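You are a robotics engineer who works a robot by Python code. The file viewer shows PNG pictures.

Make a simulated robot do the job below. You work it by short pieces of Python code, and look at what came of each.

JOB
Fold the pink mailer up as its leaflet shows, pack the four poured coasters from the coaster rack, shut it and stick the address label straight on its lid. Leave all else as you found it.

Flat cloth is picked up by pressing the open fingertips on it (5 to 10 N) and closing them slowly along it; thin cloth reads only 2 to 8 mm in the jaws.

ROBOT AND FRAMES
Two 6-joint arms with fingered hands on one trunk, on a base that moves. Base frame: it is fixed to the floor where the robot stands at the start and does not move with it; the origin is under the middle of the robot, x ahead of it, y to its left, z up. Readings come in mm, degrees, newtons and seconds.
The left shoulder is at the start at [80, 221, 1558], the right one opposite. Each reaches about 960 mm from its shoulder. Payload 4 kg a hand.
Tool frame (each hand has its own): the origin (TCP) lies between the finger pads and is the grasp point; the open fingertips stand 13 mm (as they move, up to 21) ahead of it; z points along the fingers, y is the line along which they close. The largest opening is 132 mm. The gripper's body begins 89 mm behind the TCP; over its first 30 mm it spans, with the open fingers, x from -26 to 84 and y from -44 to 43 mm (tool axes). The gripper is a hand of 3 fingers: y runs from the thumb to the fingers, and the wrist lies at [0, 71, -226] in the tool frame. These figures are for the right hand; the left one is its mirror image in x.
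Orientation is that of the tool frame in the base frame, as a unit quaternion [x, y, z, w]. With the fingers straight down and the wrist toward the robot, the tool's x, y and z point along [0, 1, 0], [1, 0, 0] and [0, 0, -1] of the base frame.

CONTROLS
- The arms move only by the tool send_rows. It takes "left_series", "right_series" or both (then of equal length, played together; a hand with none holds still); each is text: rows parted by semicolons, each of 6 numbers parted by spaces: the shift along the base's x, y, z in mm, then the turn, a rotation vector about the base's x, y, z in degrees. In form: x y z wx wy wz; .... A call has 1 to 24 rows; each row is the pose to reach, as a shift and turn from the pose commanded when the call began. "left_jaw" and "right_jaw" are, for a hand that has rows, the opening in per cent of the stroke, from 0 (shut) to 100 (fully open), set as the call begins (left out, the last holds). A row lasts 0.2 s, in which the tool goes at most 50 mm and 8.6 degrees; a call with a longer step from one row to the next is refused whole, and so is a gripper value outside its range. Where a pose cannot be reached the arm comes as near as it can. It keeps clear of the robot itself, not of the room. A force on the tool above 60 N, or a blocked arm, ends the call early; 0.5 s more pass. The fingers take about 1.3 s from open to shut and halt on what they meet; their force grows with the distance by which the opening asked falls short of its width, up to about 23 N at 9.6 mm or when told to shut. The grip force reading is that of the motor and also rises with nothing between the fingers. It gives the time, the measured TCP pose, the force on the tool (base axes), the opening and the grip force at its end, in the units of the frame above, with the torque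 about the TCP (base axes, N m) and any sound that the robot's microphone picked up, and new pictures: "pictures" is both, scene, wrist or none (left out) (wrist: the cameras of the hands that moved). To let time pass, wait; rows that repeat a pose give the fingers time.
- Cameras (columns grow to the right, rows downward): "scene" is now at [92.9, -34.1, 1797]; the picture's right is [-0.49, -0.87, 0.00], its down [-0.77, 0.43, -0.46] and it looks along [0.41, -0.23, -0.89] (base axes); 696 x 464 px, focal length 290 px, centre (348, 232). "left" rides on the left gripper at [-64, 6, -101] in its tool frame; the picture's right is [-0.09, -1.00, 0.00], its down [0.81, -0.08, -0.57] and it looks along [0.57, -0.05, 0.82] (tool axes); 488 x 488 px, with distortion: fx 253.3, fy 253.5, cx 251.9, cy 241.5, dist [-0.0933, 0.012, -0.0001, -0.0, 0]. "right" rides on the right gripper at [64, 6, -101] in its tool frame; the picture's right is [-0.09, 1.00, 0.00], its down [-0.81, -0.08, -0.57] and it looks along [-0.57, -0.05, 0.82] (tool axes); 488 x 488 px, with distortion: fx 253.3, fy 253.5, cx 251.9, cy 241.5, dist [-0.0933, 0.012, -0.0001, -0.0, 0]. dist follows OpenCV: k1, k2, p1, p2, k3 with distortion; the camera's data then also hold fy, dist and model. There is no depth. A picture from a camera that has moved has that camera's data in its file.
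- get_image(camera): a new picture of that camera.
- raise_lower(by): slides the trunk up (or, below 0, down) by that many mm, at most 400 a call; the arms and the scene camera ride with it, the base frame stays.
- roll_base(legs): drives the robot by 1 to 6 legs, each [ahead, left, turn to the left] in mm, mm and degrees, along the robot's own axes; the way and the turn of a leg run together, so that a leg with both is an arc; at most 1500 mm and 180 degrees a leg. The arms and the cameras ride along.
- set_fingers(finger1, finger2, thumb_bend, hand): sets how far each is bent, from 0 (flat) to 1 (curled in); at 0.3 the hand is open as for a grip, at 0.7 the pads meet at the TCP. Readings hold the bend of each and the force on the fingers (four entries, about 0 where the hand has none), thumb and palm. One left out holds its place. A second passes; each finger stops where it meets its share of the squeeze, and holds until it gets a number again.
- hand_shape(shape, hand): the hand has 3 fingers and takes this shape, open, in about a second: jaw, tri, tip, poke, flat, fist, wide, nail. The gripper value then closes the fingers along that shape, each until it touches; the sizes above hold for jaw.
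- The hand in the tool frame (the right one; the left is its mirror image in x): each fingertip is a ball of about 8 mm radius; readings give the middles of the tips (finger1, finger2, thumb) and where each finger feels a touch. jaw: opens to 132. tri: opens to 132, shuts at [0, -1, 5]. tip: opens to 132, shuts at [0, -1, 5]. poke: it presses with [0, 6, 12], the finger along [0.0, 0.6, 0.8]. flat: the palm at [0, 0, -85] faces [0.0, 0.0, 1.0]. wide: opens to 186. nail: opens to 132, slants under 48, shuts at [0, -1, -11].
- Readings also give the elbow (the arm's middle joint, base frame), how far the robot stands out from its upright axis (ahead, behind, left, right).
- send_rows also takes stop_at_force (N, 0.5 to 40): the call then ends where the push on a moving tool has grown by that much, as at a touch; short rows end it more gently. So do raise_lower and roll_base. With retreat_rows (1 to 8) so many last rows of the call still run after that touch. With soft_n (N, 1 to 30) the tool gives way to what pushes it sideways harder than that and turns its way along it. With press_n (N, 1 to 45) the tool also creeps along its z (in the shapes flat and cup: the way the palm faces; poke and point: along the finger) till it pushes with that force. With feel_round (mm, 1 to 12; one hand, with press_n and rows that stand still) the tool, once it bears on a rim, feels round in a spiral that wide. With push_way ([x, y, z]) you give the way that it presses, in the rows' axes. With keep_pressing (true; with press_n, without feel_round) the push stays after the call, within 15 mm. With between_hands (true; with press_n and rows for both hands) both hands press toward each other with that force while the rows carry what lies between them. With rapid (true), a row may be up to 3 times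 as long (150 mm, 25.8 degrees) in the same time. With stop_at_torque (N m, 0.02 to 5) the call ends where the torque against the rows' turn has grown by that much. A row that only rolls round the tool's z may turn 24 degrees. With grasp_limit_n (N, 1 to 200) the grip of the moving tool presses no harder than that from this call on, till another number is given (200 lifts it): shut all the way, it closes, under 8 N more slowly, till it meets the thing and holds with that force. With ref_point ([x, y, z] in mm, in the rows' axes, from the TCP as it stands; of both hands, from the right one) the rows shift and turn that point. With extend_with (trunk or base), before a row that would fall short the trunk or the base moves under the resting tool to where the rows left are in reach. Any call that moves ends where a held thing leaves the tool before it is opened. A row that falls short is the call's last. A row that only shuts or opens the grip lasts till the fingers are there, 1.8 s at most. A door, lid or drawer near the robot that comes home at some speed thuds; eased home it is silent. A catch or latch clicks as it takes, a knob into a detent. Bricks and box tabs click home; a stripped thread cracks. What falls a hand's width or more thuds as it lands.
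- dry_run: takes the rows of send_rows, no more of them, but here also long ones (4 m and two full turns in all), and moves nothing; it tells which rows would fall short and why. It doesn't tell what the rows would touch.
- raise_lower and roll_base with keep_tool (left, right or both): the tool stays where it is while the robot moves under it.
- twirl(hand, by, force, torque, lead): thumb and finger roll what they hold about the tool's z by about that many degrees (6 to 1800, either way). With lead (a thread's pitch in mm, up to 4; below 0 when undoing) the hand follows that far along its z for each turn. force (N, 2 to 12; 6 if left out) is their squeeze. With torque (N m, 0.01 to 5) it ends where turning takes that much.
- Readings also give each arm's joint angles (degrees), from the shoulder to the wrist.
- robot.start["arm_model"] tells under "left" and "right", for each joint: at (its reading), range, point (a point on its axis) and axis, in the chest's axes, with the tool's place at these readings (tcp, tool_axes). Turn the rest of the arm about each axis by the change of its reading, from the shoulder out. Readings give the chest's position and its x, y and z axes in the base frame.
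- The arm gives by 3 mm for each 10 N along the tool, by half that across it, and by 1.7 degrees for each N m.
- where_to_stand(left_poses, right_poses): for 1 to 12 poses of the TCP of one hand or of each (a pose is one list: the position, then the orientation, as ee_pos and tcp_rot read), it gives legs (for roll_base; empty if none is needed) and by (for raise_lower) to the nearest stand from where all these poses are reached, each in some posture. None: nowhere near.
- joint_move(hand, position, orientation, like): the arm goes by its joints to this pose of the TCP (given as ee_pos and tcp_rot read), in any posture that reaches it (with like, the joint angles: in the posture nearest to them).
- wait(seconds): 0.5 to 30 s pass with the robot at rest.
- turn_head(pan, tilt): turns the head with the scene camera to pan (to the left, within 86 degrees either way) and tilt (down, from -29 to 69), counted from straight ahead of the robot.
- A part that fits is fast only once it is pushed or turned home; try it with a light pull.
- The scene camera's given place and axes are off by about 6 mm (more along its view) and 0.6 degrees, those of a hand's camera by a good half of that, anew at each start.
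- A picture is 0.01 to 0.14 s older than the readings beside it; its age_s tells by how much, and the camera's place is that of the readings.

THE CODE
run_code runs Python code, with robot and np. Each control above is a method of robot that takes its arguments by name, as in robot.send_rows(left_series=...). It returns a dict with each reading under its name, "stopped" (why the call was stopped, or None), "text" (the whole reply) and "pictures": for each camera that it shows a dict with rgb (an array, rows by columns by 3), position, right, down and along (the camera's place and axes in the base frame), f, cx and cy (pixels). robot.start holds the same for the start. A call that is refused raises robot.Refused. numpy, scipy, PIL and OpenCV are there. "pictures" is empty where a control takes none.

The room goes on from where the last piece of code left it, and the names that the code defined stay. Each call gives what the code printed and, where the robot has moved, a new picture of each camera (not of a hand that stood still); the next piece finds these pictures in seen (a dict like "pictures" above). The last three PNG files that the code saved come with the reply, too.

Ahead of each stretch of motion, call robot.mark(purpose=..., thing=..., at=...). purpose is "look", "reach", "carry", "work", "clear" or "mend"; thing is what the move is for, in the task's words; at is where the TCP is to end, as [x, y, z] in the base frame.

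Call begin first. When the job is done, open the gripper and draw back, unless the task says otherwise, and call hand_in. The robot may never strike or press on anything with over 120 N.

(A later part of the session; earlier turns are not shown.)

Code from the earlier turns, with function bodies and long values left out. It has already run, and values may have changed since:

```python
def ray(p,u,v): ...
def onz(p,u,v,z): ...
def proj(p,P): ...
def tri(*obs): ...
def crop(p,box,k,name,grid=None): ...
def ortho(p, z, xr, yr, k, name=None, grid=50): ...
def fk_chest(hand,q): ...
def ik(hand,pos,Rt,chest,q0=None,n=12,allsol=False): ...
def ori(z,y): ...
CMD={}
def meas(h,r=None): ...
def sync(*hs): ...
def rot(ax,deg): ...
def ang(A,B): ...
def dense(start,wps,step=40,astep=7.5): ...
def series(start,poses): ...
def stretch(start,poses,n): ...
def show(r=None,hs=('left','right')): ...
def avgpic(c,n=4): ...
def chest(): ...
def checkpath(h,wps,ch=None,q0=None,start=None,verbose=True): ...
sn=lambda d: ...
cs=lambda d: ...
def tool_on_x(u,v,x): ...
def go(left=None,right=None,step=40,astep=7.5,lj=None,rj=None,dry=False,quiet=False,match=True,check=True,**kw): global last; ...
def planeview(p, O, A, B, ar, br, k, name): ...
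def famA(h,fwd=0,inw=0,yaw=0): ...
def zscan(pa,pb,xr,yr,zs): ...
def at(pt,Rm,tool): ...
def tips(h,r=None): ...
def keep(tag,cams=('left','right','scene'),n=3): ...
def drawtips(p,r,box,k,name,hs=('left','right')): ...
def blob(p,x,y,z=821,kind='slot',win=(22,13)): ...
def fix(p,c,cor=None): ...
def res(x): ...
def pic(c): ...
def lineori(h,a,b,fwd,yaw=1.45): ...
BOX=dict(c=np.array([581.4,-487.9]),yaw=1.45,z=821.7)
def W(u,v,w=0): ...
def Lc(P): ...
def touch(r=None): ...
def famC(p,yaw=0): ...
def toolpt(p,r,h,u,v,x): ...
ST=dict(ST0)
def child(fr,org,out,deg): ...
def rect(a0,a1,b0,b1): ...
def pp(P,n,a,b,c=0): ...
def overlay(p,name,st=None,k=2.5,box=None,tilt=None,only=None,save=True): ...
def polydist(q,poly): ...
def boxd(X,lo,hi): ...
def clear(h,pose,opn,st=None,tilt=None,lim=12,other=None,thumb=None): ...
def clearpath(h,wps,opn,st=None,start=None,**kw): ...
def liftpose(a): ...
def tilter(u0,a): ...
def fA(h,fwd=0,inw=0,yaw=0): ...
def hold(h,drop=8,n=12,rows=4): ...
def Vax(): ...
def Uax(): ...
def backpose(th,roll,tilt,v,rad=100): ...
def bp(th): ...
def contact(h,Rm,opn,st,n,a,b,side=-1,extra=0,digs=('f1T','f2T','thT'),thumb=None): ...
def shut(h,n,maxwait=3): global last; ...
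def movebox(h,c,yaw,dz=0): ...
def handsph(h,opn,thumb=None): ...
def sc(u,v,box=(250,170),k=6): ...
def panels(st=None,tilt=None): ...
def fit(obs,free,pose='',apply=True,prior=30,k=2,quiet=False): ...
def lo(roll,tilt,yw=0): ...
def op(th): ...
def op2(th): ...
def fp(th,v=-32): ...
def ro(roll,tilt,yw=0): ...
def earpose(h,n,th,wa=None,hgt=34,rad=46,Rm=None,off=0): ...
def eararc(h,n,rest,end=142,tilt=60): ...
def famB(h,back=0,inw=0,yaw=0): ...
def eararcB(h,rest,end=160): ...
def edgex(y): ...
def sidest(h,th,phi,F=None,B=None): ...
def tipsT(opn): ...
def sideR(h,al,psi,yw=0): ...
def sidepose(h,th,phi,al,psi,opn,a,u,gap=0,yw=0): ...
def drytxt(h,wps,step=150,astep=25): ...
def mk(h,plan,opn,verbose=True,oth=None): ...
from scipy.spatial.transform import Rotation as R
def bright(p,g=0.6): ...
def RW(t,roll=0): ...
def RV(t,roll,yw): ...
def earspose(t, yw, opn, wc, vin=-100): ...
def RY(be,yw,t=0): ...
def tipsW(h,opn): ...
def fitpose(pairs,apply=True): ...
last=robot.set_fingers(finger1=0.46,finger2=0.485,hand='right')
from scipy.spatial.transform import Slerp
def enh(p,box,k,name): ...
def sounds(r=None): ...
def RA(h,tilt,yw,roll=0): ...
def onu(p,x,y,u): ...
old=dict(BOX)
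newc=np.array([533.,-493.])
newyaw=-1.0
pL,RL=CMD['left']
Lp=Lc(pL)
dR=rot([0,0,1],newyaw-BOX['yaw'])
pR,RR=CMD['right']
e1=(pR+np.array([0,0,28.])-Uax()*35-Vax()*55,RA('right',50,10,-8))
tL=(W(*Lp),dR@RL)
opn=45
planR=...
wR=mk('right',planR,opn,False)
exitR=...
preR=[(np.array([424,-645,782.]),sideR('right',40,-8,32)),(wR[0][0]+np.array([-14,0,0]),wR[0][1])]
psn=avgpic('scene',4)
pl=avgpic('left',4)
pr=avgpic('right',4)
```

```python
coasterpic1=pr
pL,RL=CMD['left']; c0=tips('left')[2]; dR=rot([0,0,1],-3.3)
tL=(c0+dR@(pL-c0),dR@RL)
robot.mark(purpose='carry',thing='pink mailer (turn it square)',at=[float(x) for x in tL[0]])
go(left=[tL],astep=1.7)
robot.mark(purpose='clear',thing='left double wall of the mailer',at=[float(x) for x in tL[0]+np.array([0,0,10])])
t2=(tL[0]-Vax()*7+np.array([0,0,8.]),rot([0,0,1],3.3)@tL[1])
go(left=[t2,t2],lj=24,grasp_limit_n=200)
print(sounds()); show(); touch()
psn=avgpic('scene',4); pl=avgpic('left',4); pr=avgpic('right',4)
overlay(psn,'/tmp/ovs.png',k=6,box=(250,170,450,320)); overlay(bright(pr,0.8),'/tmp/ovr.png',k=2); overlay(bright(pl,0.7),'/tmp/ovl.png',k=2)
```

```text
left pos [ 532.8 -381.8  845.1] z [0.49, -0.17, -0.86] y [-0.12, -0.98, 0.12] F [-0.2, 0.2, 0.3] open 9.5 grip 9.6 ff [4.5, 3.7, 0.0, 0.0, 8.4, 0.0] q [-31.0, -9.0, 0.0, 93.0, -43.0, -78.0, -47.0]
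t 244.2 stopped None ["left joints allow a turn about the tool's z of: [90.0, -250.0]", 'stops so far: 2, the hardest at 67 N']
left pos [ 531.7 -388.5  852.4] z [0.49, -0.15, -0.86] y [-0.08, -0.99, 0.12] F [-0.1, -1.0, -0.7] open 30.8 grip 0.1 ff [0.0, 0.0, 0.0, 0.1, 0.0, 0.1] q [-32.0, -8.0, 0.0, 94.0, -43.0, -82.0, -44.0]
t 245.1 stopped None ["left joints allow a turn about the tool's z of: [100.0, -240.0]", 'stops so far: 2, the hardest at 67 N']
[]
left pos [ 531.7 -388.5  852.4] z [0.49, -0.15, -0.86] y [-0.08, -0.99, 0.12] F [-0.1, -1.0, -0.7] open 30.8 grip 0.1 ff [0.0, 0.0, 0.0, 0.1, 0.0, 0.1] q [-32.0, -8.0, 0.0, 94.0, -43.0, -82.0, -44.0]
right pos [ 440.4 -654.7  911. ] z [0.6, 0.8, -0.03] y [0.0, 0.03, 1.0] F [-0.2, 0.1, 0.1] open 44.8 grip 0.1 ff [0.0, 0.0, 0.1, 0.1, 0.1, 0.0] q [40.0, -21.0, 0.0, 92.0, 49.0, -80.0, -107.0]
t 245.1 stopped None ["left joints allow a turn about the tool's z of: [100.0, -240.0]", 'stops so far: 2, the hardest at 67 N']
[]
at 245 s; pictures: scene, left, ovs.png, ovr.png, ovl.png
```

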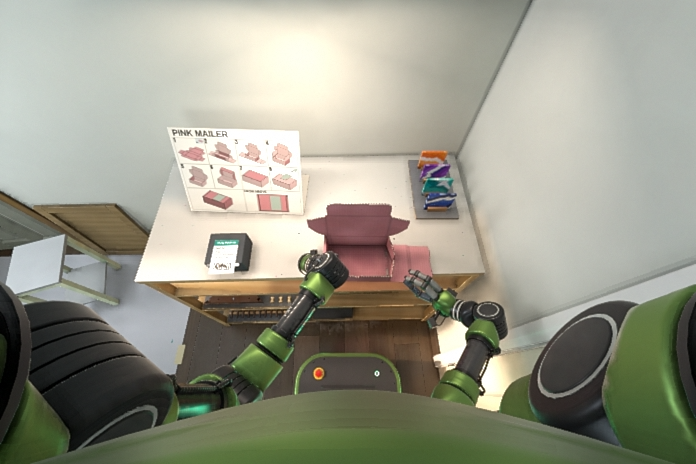

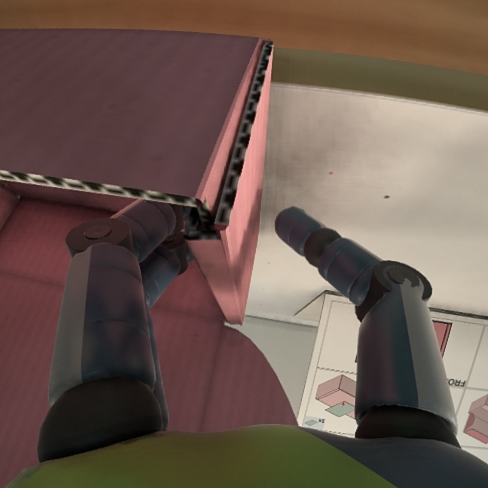

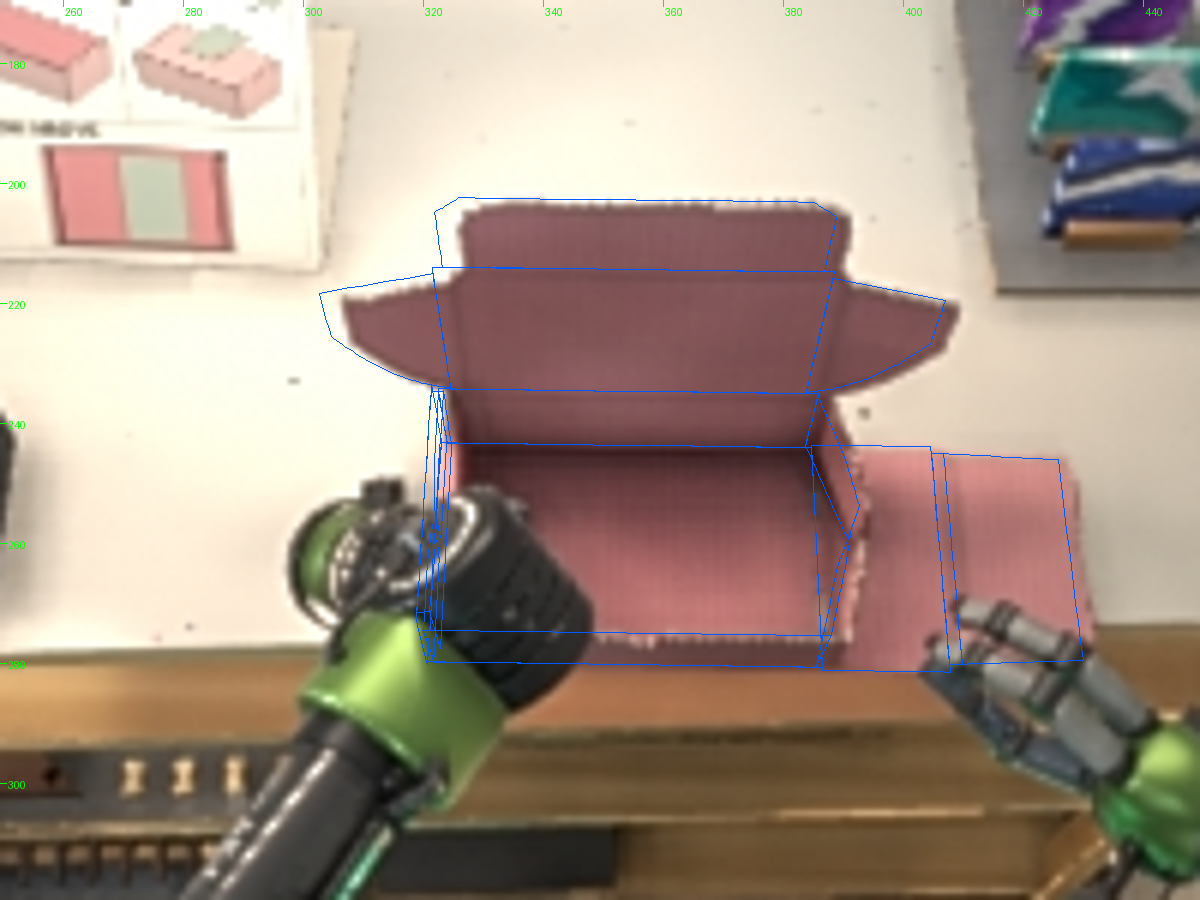

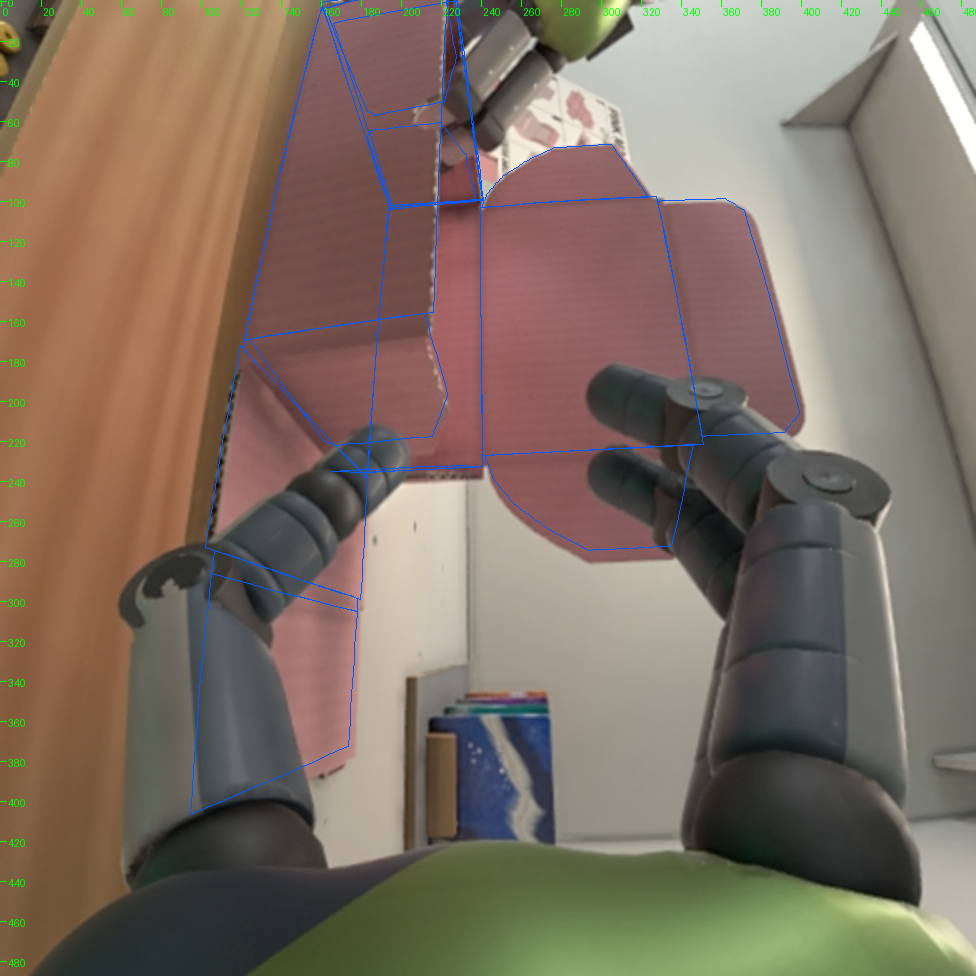

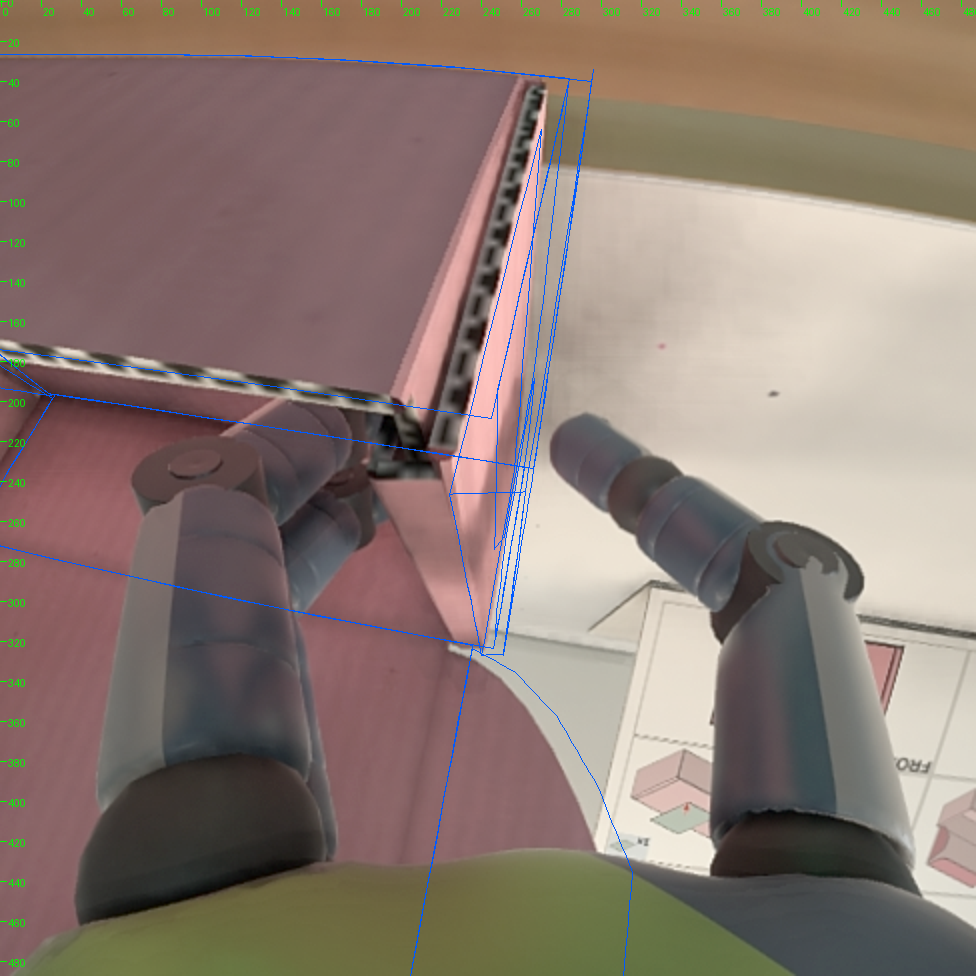

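```python
fitpose([((60.5,-250),onz(psn,250+1071/6,170+462/6,822.5)),((-68,107.5),onz(pl,267.5,43,821)+Vax()*1.5),((-68,107.5),onz(pl,267.5,43,821)+Vax()*1.5),((-68,-107.5),onz(pr,118.5,180,822))])
ST.update(F=84,B=89,lid=0,eBR=72,eFR=76)
overlay(psn,'/tmp/ovs.png',k=6,box=(250,170,450,320)); overlay(bright(pr,0.8),'/tmp/ovr.png',k=2)
Rfin=sideR('right',173,64); finR=(W(-4,-103,25)-Rfin@np.array([0,0,4.5]),Rfin)
midR=sidepose('right',87,198,161,72,39,37,0)[0]
for tilt,yw,rl,u_,v_ in [(30,0,0,5,18),(30,8,0,8,18),(35,8,0,8,15),(30,12,0,10,18),(25,10,0,10,22),(30,0,-6,10,18)]:
    Rq=RA('left',tilt,yw,rl); pq=W(u_,v_,7)-Rq@tipsT(0)[0]*np.array([0,0,1])
    print(tilt,yw,rl,clear('left',(pq,Rq),0,sidest('right',88,190),other=(finR,12),lim=22),clear('left',(pq,Rq),0,ST,other=(midR,39),lim=40).get('other'))
```

```text
pose [ 535.1 -500.9] -2.1 res [[0.5, -0.3], [0.1, 0.7], [0.1, 0.7], [-0.8, -1.1]]
30 0 0 {'base': (-7, 'thT'), 'F': (16, 'cam'), 'eFL': (11, 'th0'), 'eBL': (8, 'th0'), 'lid': (18, 'wrist'), 'tuck': (5, 'wrist'), 'oL': (1, 'body'), 'sL': (-5, 'body'), 'iL': (-5, 'body'), 'table': (-4, 'thT')} None
30 8 0 {'base': (-7, 'thT'), 'F': (15, 'cam'), 'eFL': (8, 'th0'), 'eBL': (10, 'th0'), 'lid': (21, 'wrist'), 'tuck': (10, 'wrist'), 'oL': (1, 'body'), 'sL': (-5, 'body'), 'iL': (-5, 'body'), 'table': (-4, 'thT')} None
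35 8 0 {'base': (-7, 'thT'), 'F': (10, 'cam'), 'eFL': (3, 'body'), 'eBL': (5, 'th0'), 'lid': (21, 'wrist'), 'tuck': (12, 'wrist'), 'oL': (-7, 'body'), 'sL': (-13, 'body'), 'iL': (-13, 'body'), 'table': (-5, 'thT')} None
30 12 0 {'base': (-7, 'thT'), 'F': (15, 'cam'), 'eFL': (8, 'th0'), 'eBL': (12, 'th0'), 'tuck': (11, 'wrist'), 'oL': (2, 'body'), 'sL': (-4, 'body'), 'iL': (-4, 'body'), 'table': (-4, 'thT')} None
25 10 0 {'base': (-6, 'thT'), 'F': (20, 'cam'), 'eFL': (13, 'th0'), 'eBL': (13, 'th0'), 'lid': (20, 'wrist'), 'tuck': (6, 'wrist'), 'oL': (9, 'th0'), 'sL': (1, 'th0'), 'iL': (0, 'th0'), 'table': (-3, 'thT')} None
30 0 -6 {'base': (-8, 'f1T'), 'F': (7, 'cam'), 'eFL': (8, 'th0'), 'eBL': (8, 'th0'), 'oL': (0, 'body'), 'sL': (-6, 'body'), 'iL': (-6, 'body'), 'table': (-5, 'f1T')} None
at 245 s; pictures: ovs.png, ovr.png
```

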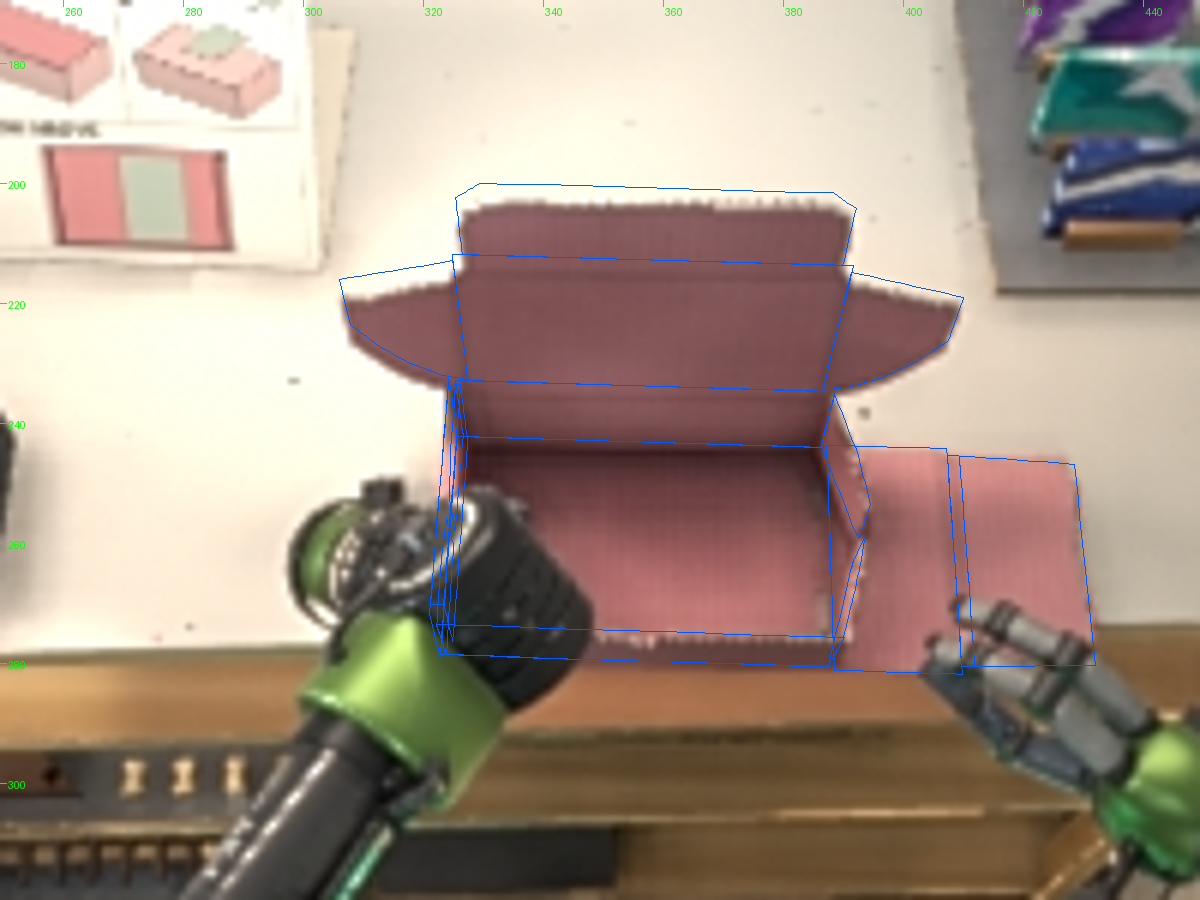

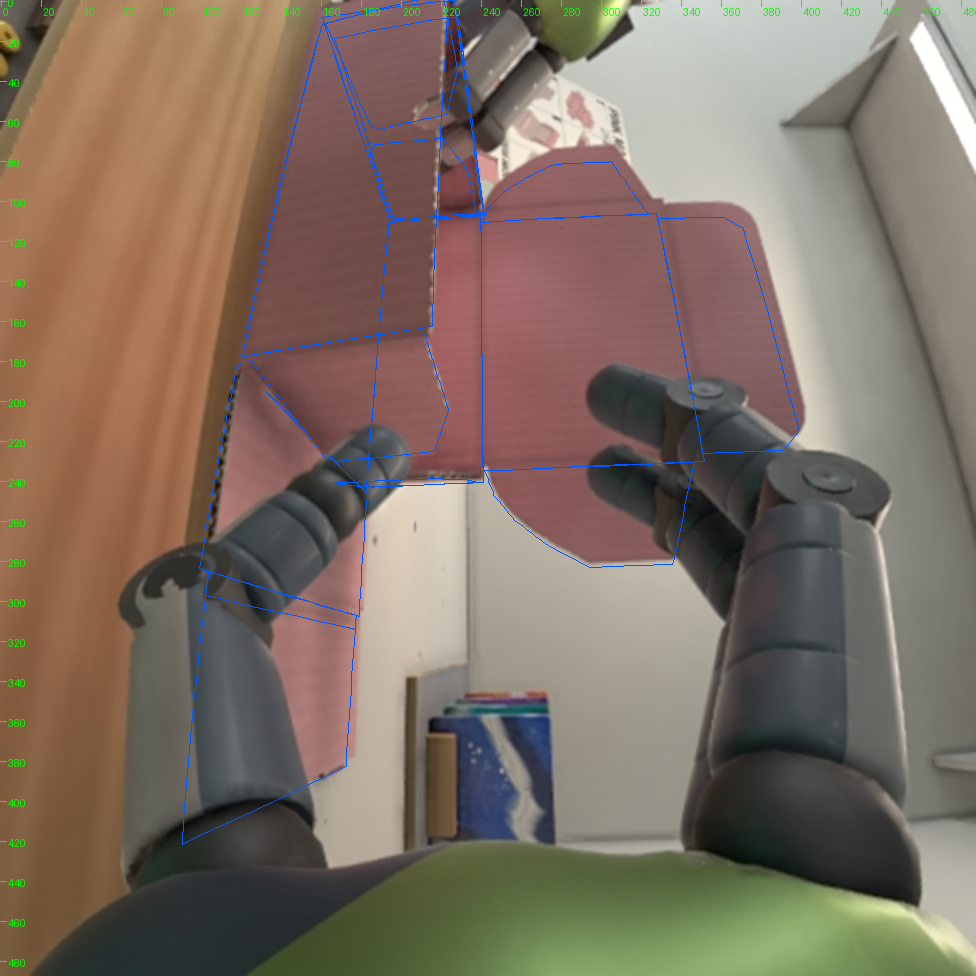

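```python
BOX.update(c=np.array([533.9,-500.2]),yaw=-1.6); ST.update(B=90)
Rfin=sideR('right',173,64); finR=(W(-4,-103,25)-Rfin@np.array([0,0,4.5]),Rfin)
midR=sidepose('right',87,198,161,72,39,37,0)[0]
for tilt,yw,rl,u_,v_ in [(20,0,-6,8,8),(22,0,-6,8,6),(18,0,-6,8,14),(22,6,-5,10,6),(25,0,-5,8,0),(16,0,-8,10,16)]:
    Rq=RA('left',tilt,yw,rl); pq=W(u_,v_,7)-Rq@tipsT(0)[0]*np.array([0,0,1])
    print(tilt,yw,rl,clear('left',(pq,Rq),0,sidest('right',88,190),other=(finR,12),lim=22),clear('left',(pq,Rq),0,ST,other=(midR,39),lim=40).get('other'))
```

```text
20 0 -6 {'base': (-7, 'f1T'), 'F': (14, 'cam'), 'tuck': (22, 'wrist'), 'sL': (20, 'body'), 'iL': (20, 'body'), 'iR': (19, 'f11'), 'table': (-4, 'f1T'), 'other': (-3, 'wrist')} (18, 'wrist')
22 0 -6 {'base': (-7, 'f1T'), 'F': (13, 'cam'), 'tuck': (22, 'wrist'), 'sL': (18, 'body'), 'iL': (17, 'body'), 'iR': (19, 'f11'), 'table': (-4, 'f1T'), 'other': (1, 'wrist')} (24, 'wrist')
18 0 -6 {'base': (-7, 'f1T'), 'F': (16, 'cam'), 'tuck': (22, 'wrist'), 'sL': (18, 'th0'), 'iL': (17, 'th0'), 'table': (-4, 'f1T'), 'other': (-4, 'wrist')} (16, 'wrist')
22 6 -5 {'base': (-7, 'f1T'), 'F': (15, 'cam'), 'tuck': (18, 'wrist'), 'sL': (19, 'body'), 'iL': (18, 'body'), 'iR': (17, 'f11'), 'table': (-4, 'f1T'), 'other': (3, 'wrist')} (24, 'wrist')
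25 0 -5 {'base': (-7, 'f1T'), 'F': (12, 'cam'), 'tuck': (18, 'wrist'), 'sL': (16, 'body'), 'iL': (16, 'body'), 'iR': (16, 'f11'), 'table': (-4, 'f1T'), 'other': (9, 'wrist')} (31, 'wrist')
16 0 -8 {'base': (-7, 'f1T'), 'F': (13, 'cam'), 'sL': (19, 'th0'), 'iL': (18, 'th0'), 'table': (-5, 'f1T'), 'other': (-13, 'wrist')} (9, 'wrist')
at 245 s; pictures: none, as the robot has not moved
```

```python
sync('left','right')
Rq=RA('left',25,0,-5); pq=W(8,2,7)-Rq@np.array([0,0,4.5])
pL,RL=CMD['left']; sl=Slerp([0,1],R.from_matrix([RL,Rq]))
wL=[(pL+np.array([0,0,68.])-Uax()*6,RL),(W(0,50,100),sl(0.55).as_matrix()),(W(8,6,78),Rq),(pq+np.array([0,0,12.]),Rq)]
clearpath('left',wL[:1],31,ST,lim=15); clearpath('left',wL[1:],20,ST,start=wL[0],lim=15); print(drytxt('left',wL+[(pq,Rq)]))
planR=[(0,0,35,-13,-19,-53.5,19,33),(0,0,35,-13,-19,-53.5,0,33),(15,15,35,-11,-17,-53.5,0,33),(30,30,38,-5,-6,-51,0,34),(38,39,42,0,16,-45,0,32),(47,50,49,9,34,-38,0,28),(60,65,64,26,37,-25,0,18),(75,82,82,44,38,-8,0,9),(86,98,100,60,39,3,0,0)]
wR=mk('right',planR,opn,False)
preR=[(np.array([418,-660,840.]),sideR('right',58,10,24)),(np.array([420,-650,780.]),sideR('right',40,-8,32)),(wR[0][0]+np.array([-14,0,0]),wR[0][1])]
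clearpath('right',preR,opn,ST,lim=22); print(clear('right',wR[0],opn,ST)); print(drytxt('right',preR+wR))
```

```text
left clear {'eFL': (8, 'f1T', 0), 'eBL': (7, 'f2T', 0), 'oL': (11, 'f2T', 0), 'sL': (3, 'f2T', 3), 'iL': (2, 'f2T', 0)} of 7
left clear {'sL': (10, 'thT', 2), 'oL': (12, 'thT', 1), 'iL': (11, 'thT', 2), 'base': (2, 'thT', 17), 'table': (5, 'thT', 17)} of 18
every row is in reach
right clear {'oR': (12, 'f12', 17), 'sR': (15, 'f12', 17), 'iR': (17, 'f12', 17), 'table': (18, 'f2T', 17)} of 18
{'oR': (6, 'f11'), 'sR': (8, 'f11'), 'iR': (9, 'f11'), 'table': (4, 'f2T')}
every row is in reach
at 245 s; pictures: scene
```

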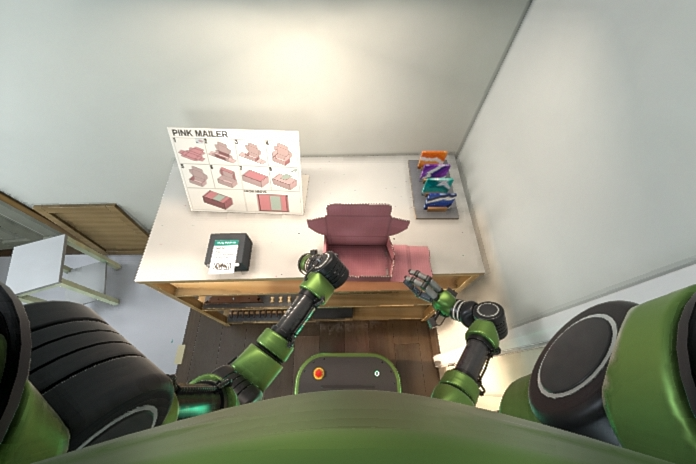

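```python
wL[0]=(pL+np.array([0,0,70.])-Uax()*6-Vax()*5,RL)
robot.mark(purpose='reach',thing='mailer floor (hold it down) and right side flap',at=[float(x) for x in pq])
go(left=[(pL+np.array([0,0,14.])-Vax()*4,RL),wL[0]],right=[(np.array([424,-660,880.]),sideR('right',78,32,14))],quiet=True)
go(left=wL[1:],right=preR,lj=2,step=32)
print([Lc(q) for q in tips('left')])
hold('left',drop=7,n=20,rows=4); touch(); print([Lc(q) for q in tips('left')])
psn=avgpic('scene',3); pl=avgpic('left',3); pr=avgpic('right',3)
overlay(psn,'/tmp/ovs.png',k=6,box=(250,170,450,320)); overlay(bright(pr,0.8),'/tmp/ovr.png',k=2); overlay(bright(pl,0.7),'/tmp/ovl.png',k=2)
```

```text
left pos [ 539.4 -495.1  846.2] z [0.08, -0.42, -0.9] y [-0.02, -0.91, 0.42] F [0.3, 0.8, -0.4] open 2.7 grip 0.0 ff [0.0, 0.0, 0.0, 0.0, 0.0, 0.0] q [-29.0, 9.0, 0.0, 79.0, -15.0, -92.0, -60.0]
right pos [ 445.  -643.6  765.3] z [0.9, 0.39, -0.19] y [0.42, -0.7, 0.57] F [0.1, 0.6, -1.0] open 44.8 grip 0.0 ff [0.1, 0.1, 0.0, 0.0, 0.0, 0.1] q [34.0, -14.0, 0.0, 58.0, 64.0, -72.0, -65.0]
t 248.6 stopped None ["left joints allow a turn about the tool's z of: [100.0, -250.0]", "right joints allow a turn about the tool's z of: [50.0, -170.0]", 'stops so far: 2, the hardest at 67 N']
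[array([-6.77, -3.61, 23.11]), array([18.66, -3.14, 25.14]), array([ 5.93, 12.09, 16.36])]
left pos [ 542.6 -492.8  834.7] z [0.08, -0.43, -0.9] y [-0.02, -0.9, 0.43] F [-1.4, 3.9, 19.3] open 3.6 grip 0.1 ff [0.1, 0.1, 0.0, 0.0, 19.5, 0.1] q [-29.0, 9.0, 0.0, 77.0, -15.0, -89.0, -59.0]
t 250.1 stopped None ["left joints allow a turn about the tool's z of: [100.0, -250.0]", 'stops so far: 2, the hardest at 67 N']
['left_touch: [-, -, [-4.5, -3.0, 12.0]]']
[array([-2.88, -3.08, 10.67]), array([20.94, -2.11, 12.28]), array([ 8.51, 10.34,  9.26])]
at 250 s; pictures: scene, right, left, ovs.png, ovr.png, ovl.png
```

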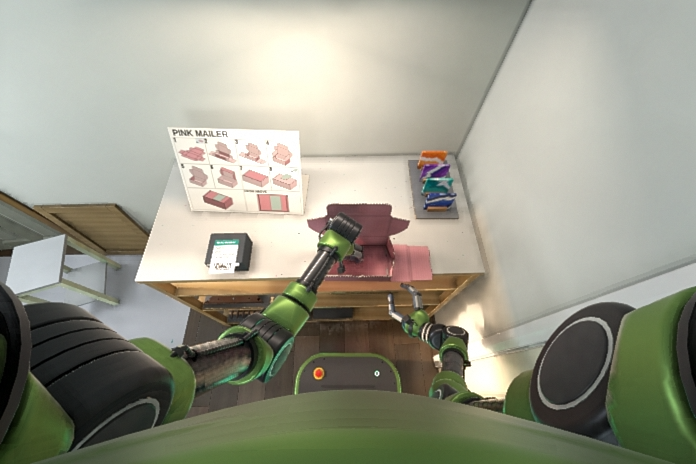

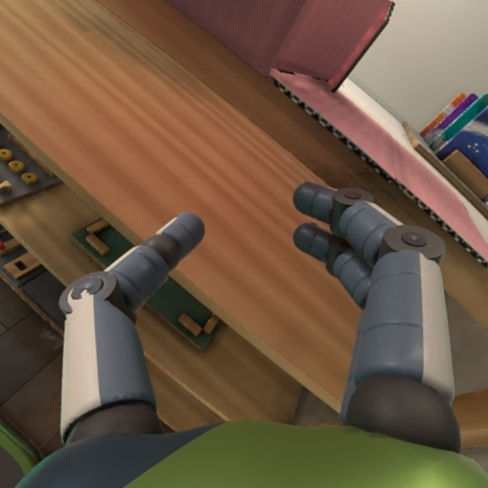

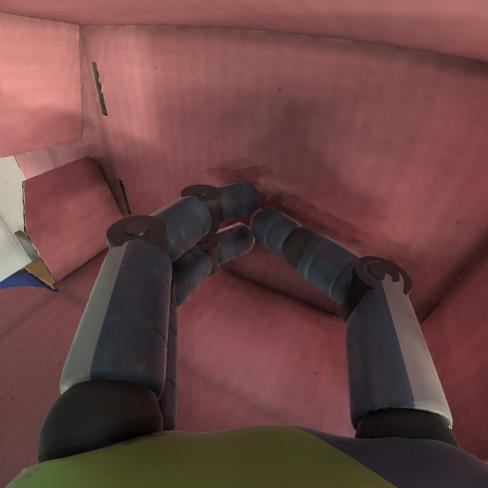

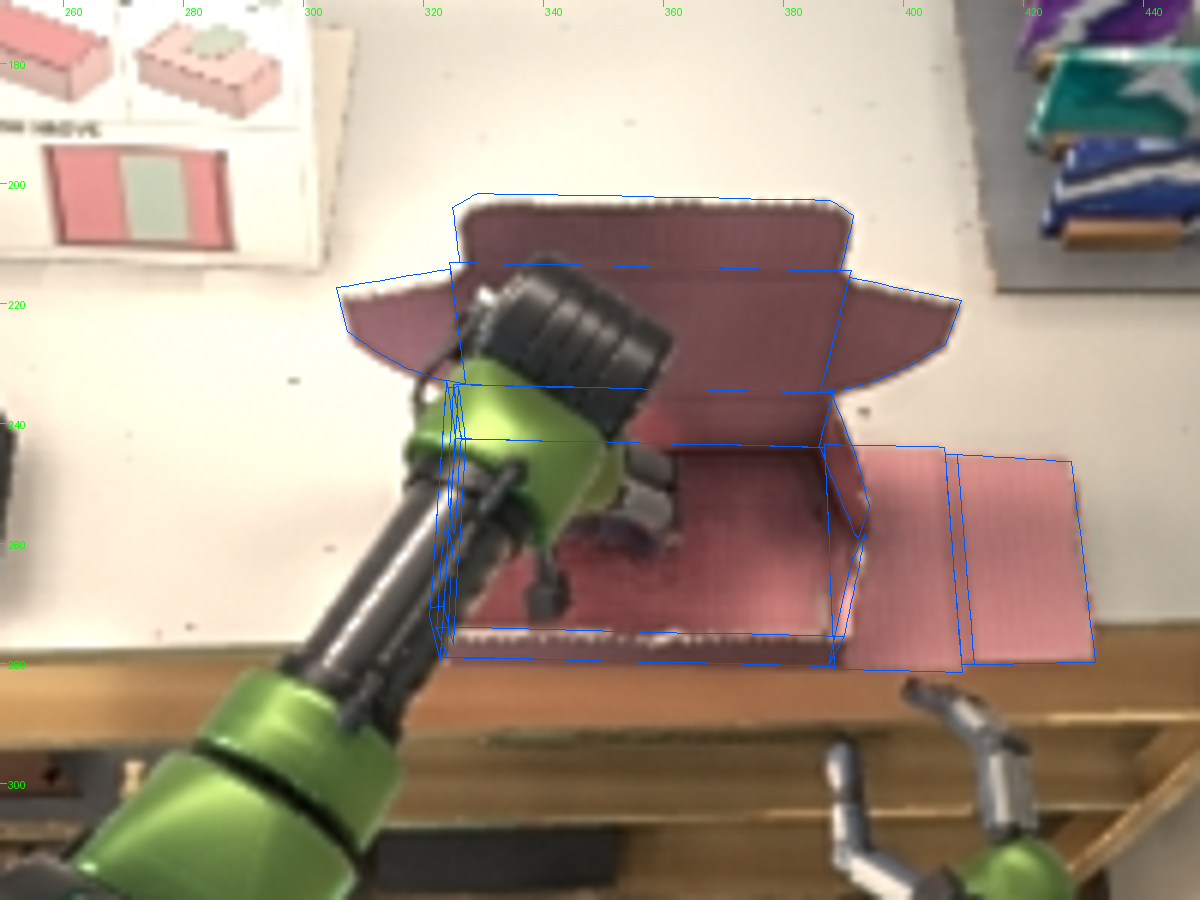

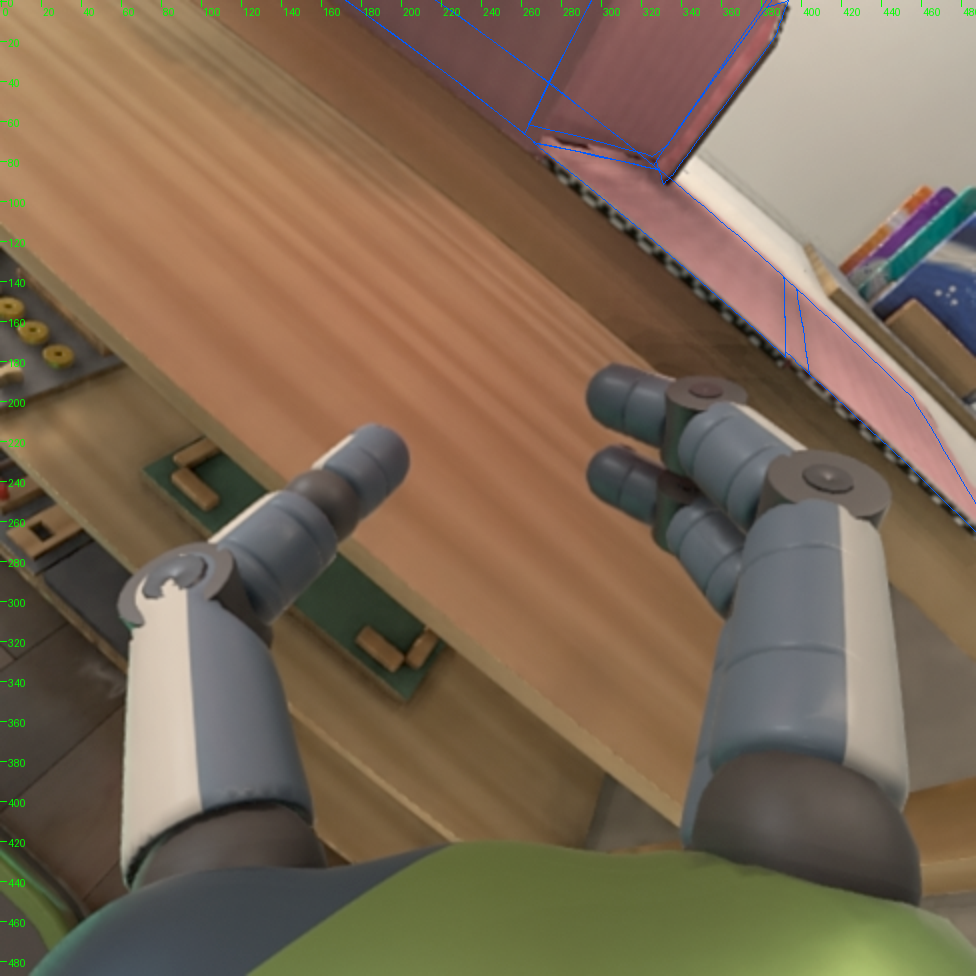

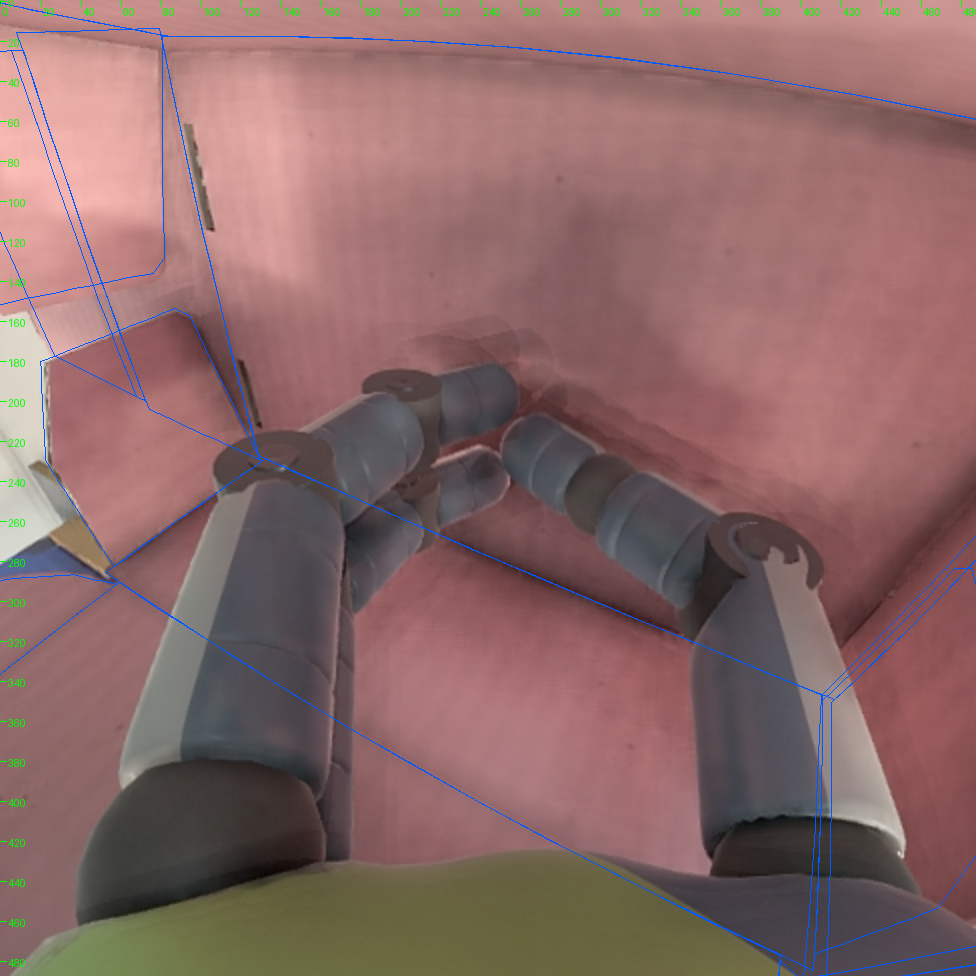

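```python
print(CMD['right'][0]-meas('right')[0])
robot.mark(purpose='reach',thing='right side flap of the mailer',at=[float(x) for x in wR[0][0]])
go(right=[(wR[0][0],wR[0][1],7)],stop_at_force=3,quiet=True)
if not last['stopped']:
    robot.mark(purpose='work',thing='right side wall of the mailer',at=[float(x) for x in wR[-1][0]])
    go(right=[(a_,b_,12) for a_,b_ in wR[1:4]]+[(a_,b_,17) for a_,b_ in wR[4:]])
    ST.update(oR=86,sR=6,iR=6,eFR=88,eBR=88)
touch(); show(); print([Lc(q) for q in tips('right')])
psn=avgpic('scene',3); pl=avgpic('left',3); pr=avgpic('right',3)
overlay(psn,'/tmp/ovs.png',k=6,box=(250,170,450,320)); overlay(bright(pr,0.8),'/tmp/ovr.png',k=2); overlay(bright(pl,0.7),'/tmp/ovl.png',k=2)
```

```text
[ 1.61 -0.54 -0.5 ]
right pos [ 530.8 -633.2  910.8] z [0.53, 0.84, -0.15] y [0.0, 0.17, 0.98] F [-0.3, -1.4, 0.3] open 44.1 grip 0.0 ff [0.6, 0.0, 0.0, 0.0, 0.1, 0.0] q [23.0, -11.0, 0.0, 89.0, 43.0, -72.0, -95.0]
t 257.3 stopped None ["right joints allow a turn about the tool's z of: [80.0, -60.0]", 'stops so far: 2, the hardest at 67 N']
['left_touch: [-, -, [-5.0, -11.0, 14.6]]', 'right_touch: [[16.0, 29.9, 15.5], -, -]']
left pos [ 542.2 -498.6  840.3] z [0.08, -0.43, -0.9] y [-0.02, -0.9, 0.43] F [-2.4, -4.4, 19.9] open 3.6 grip 0.1 ff [0.0, 0.1, 0.0, 0.0, 19.6, 0.0] q [-29.0, 9.0, 0.0, 78.0, -15.0, -90.0, -59.0]
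right pos [ 530.8 -633.2  910.8] z [0.53, 0.84, -0.15] y [0.0, 0.17, 0.98] F [-0.3, -1.4, 0.3] open 44.1 grip 0.0 ff [0.6, 0.0, 0.0, 0.0, 0.1, 0.0] q [23.0, -11.0, 0.0, 89.0, 43.0, -72.0, -95.0]
t 257.3 stopped None ["right joints allow a turn about the tool's z of: [80.0, -60.0]", 'stops so far: 2, the hardest at 67 N']
[array([  -6.59, -117.52,  116.42]), array([  13.37, -129.82,  118.23]), array([   2.18, -134.66,   57.42])]
at 257 s; pictures: scene, right, left, ovs.png, ovr.png, ovl.png
```

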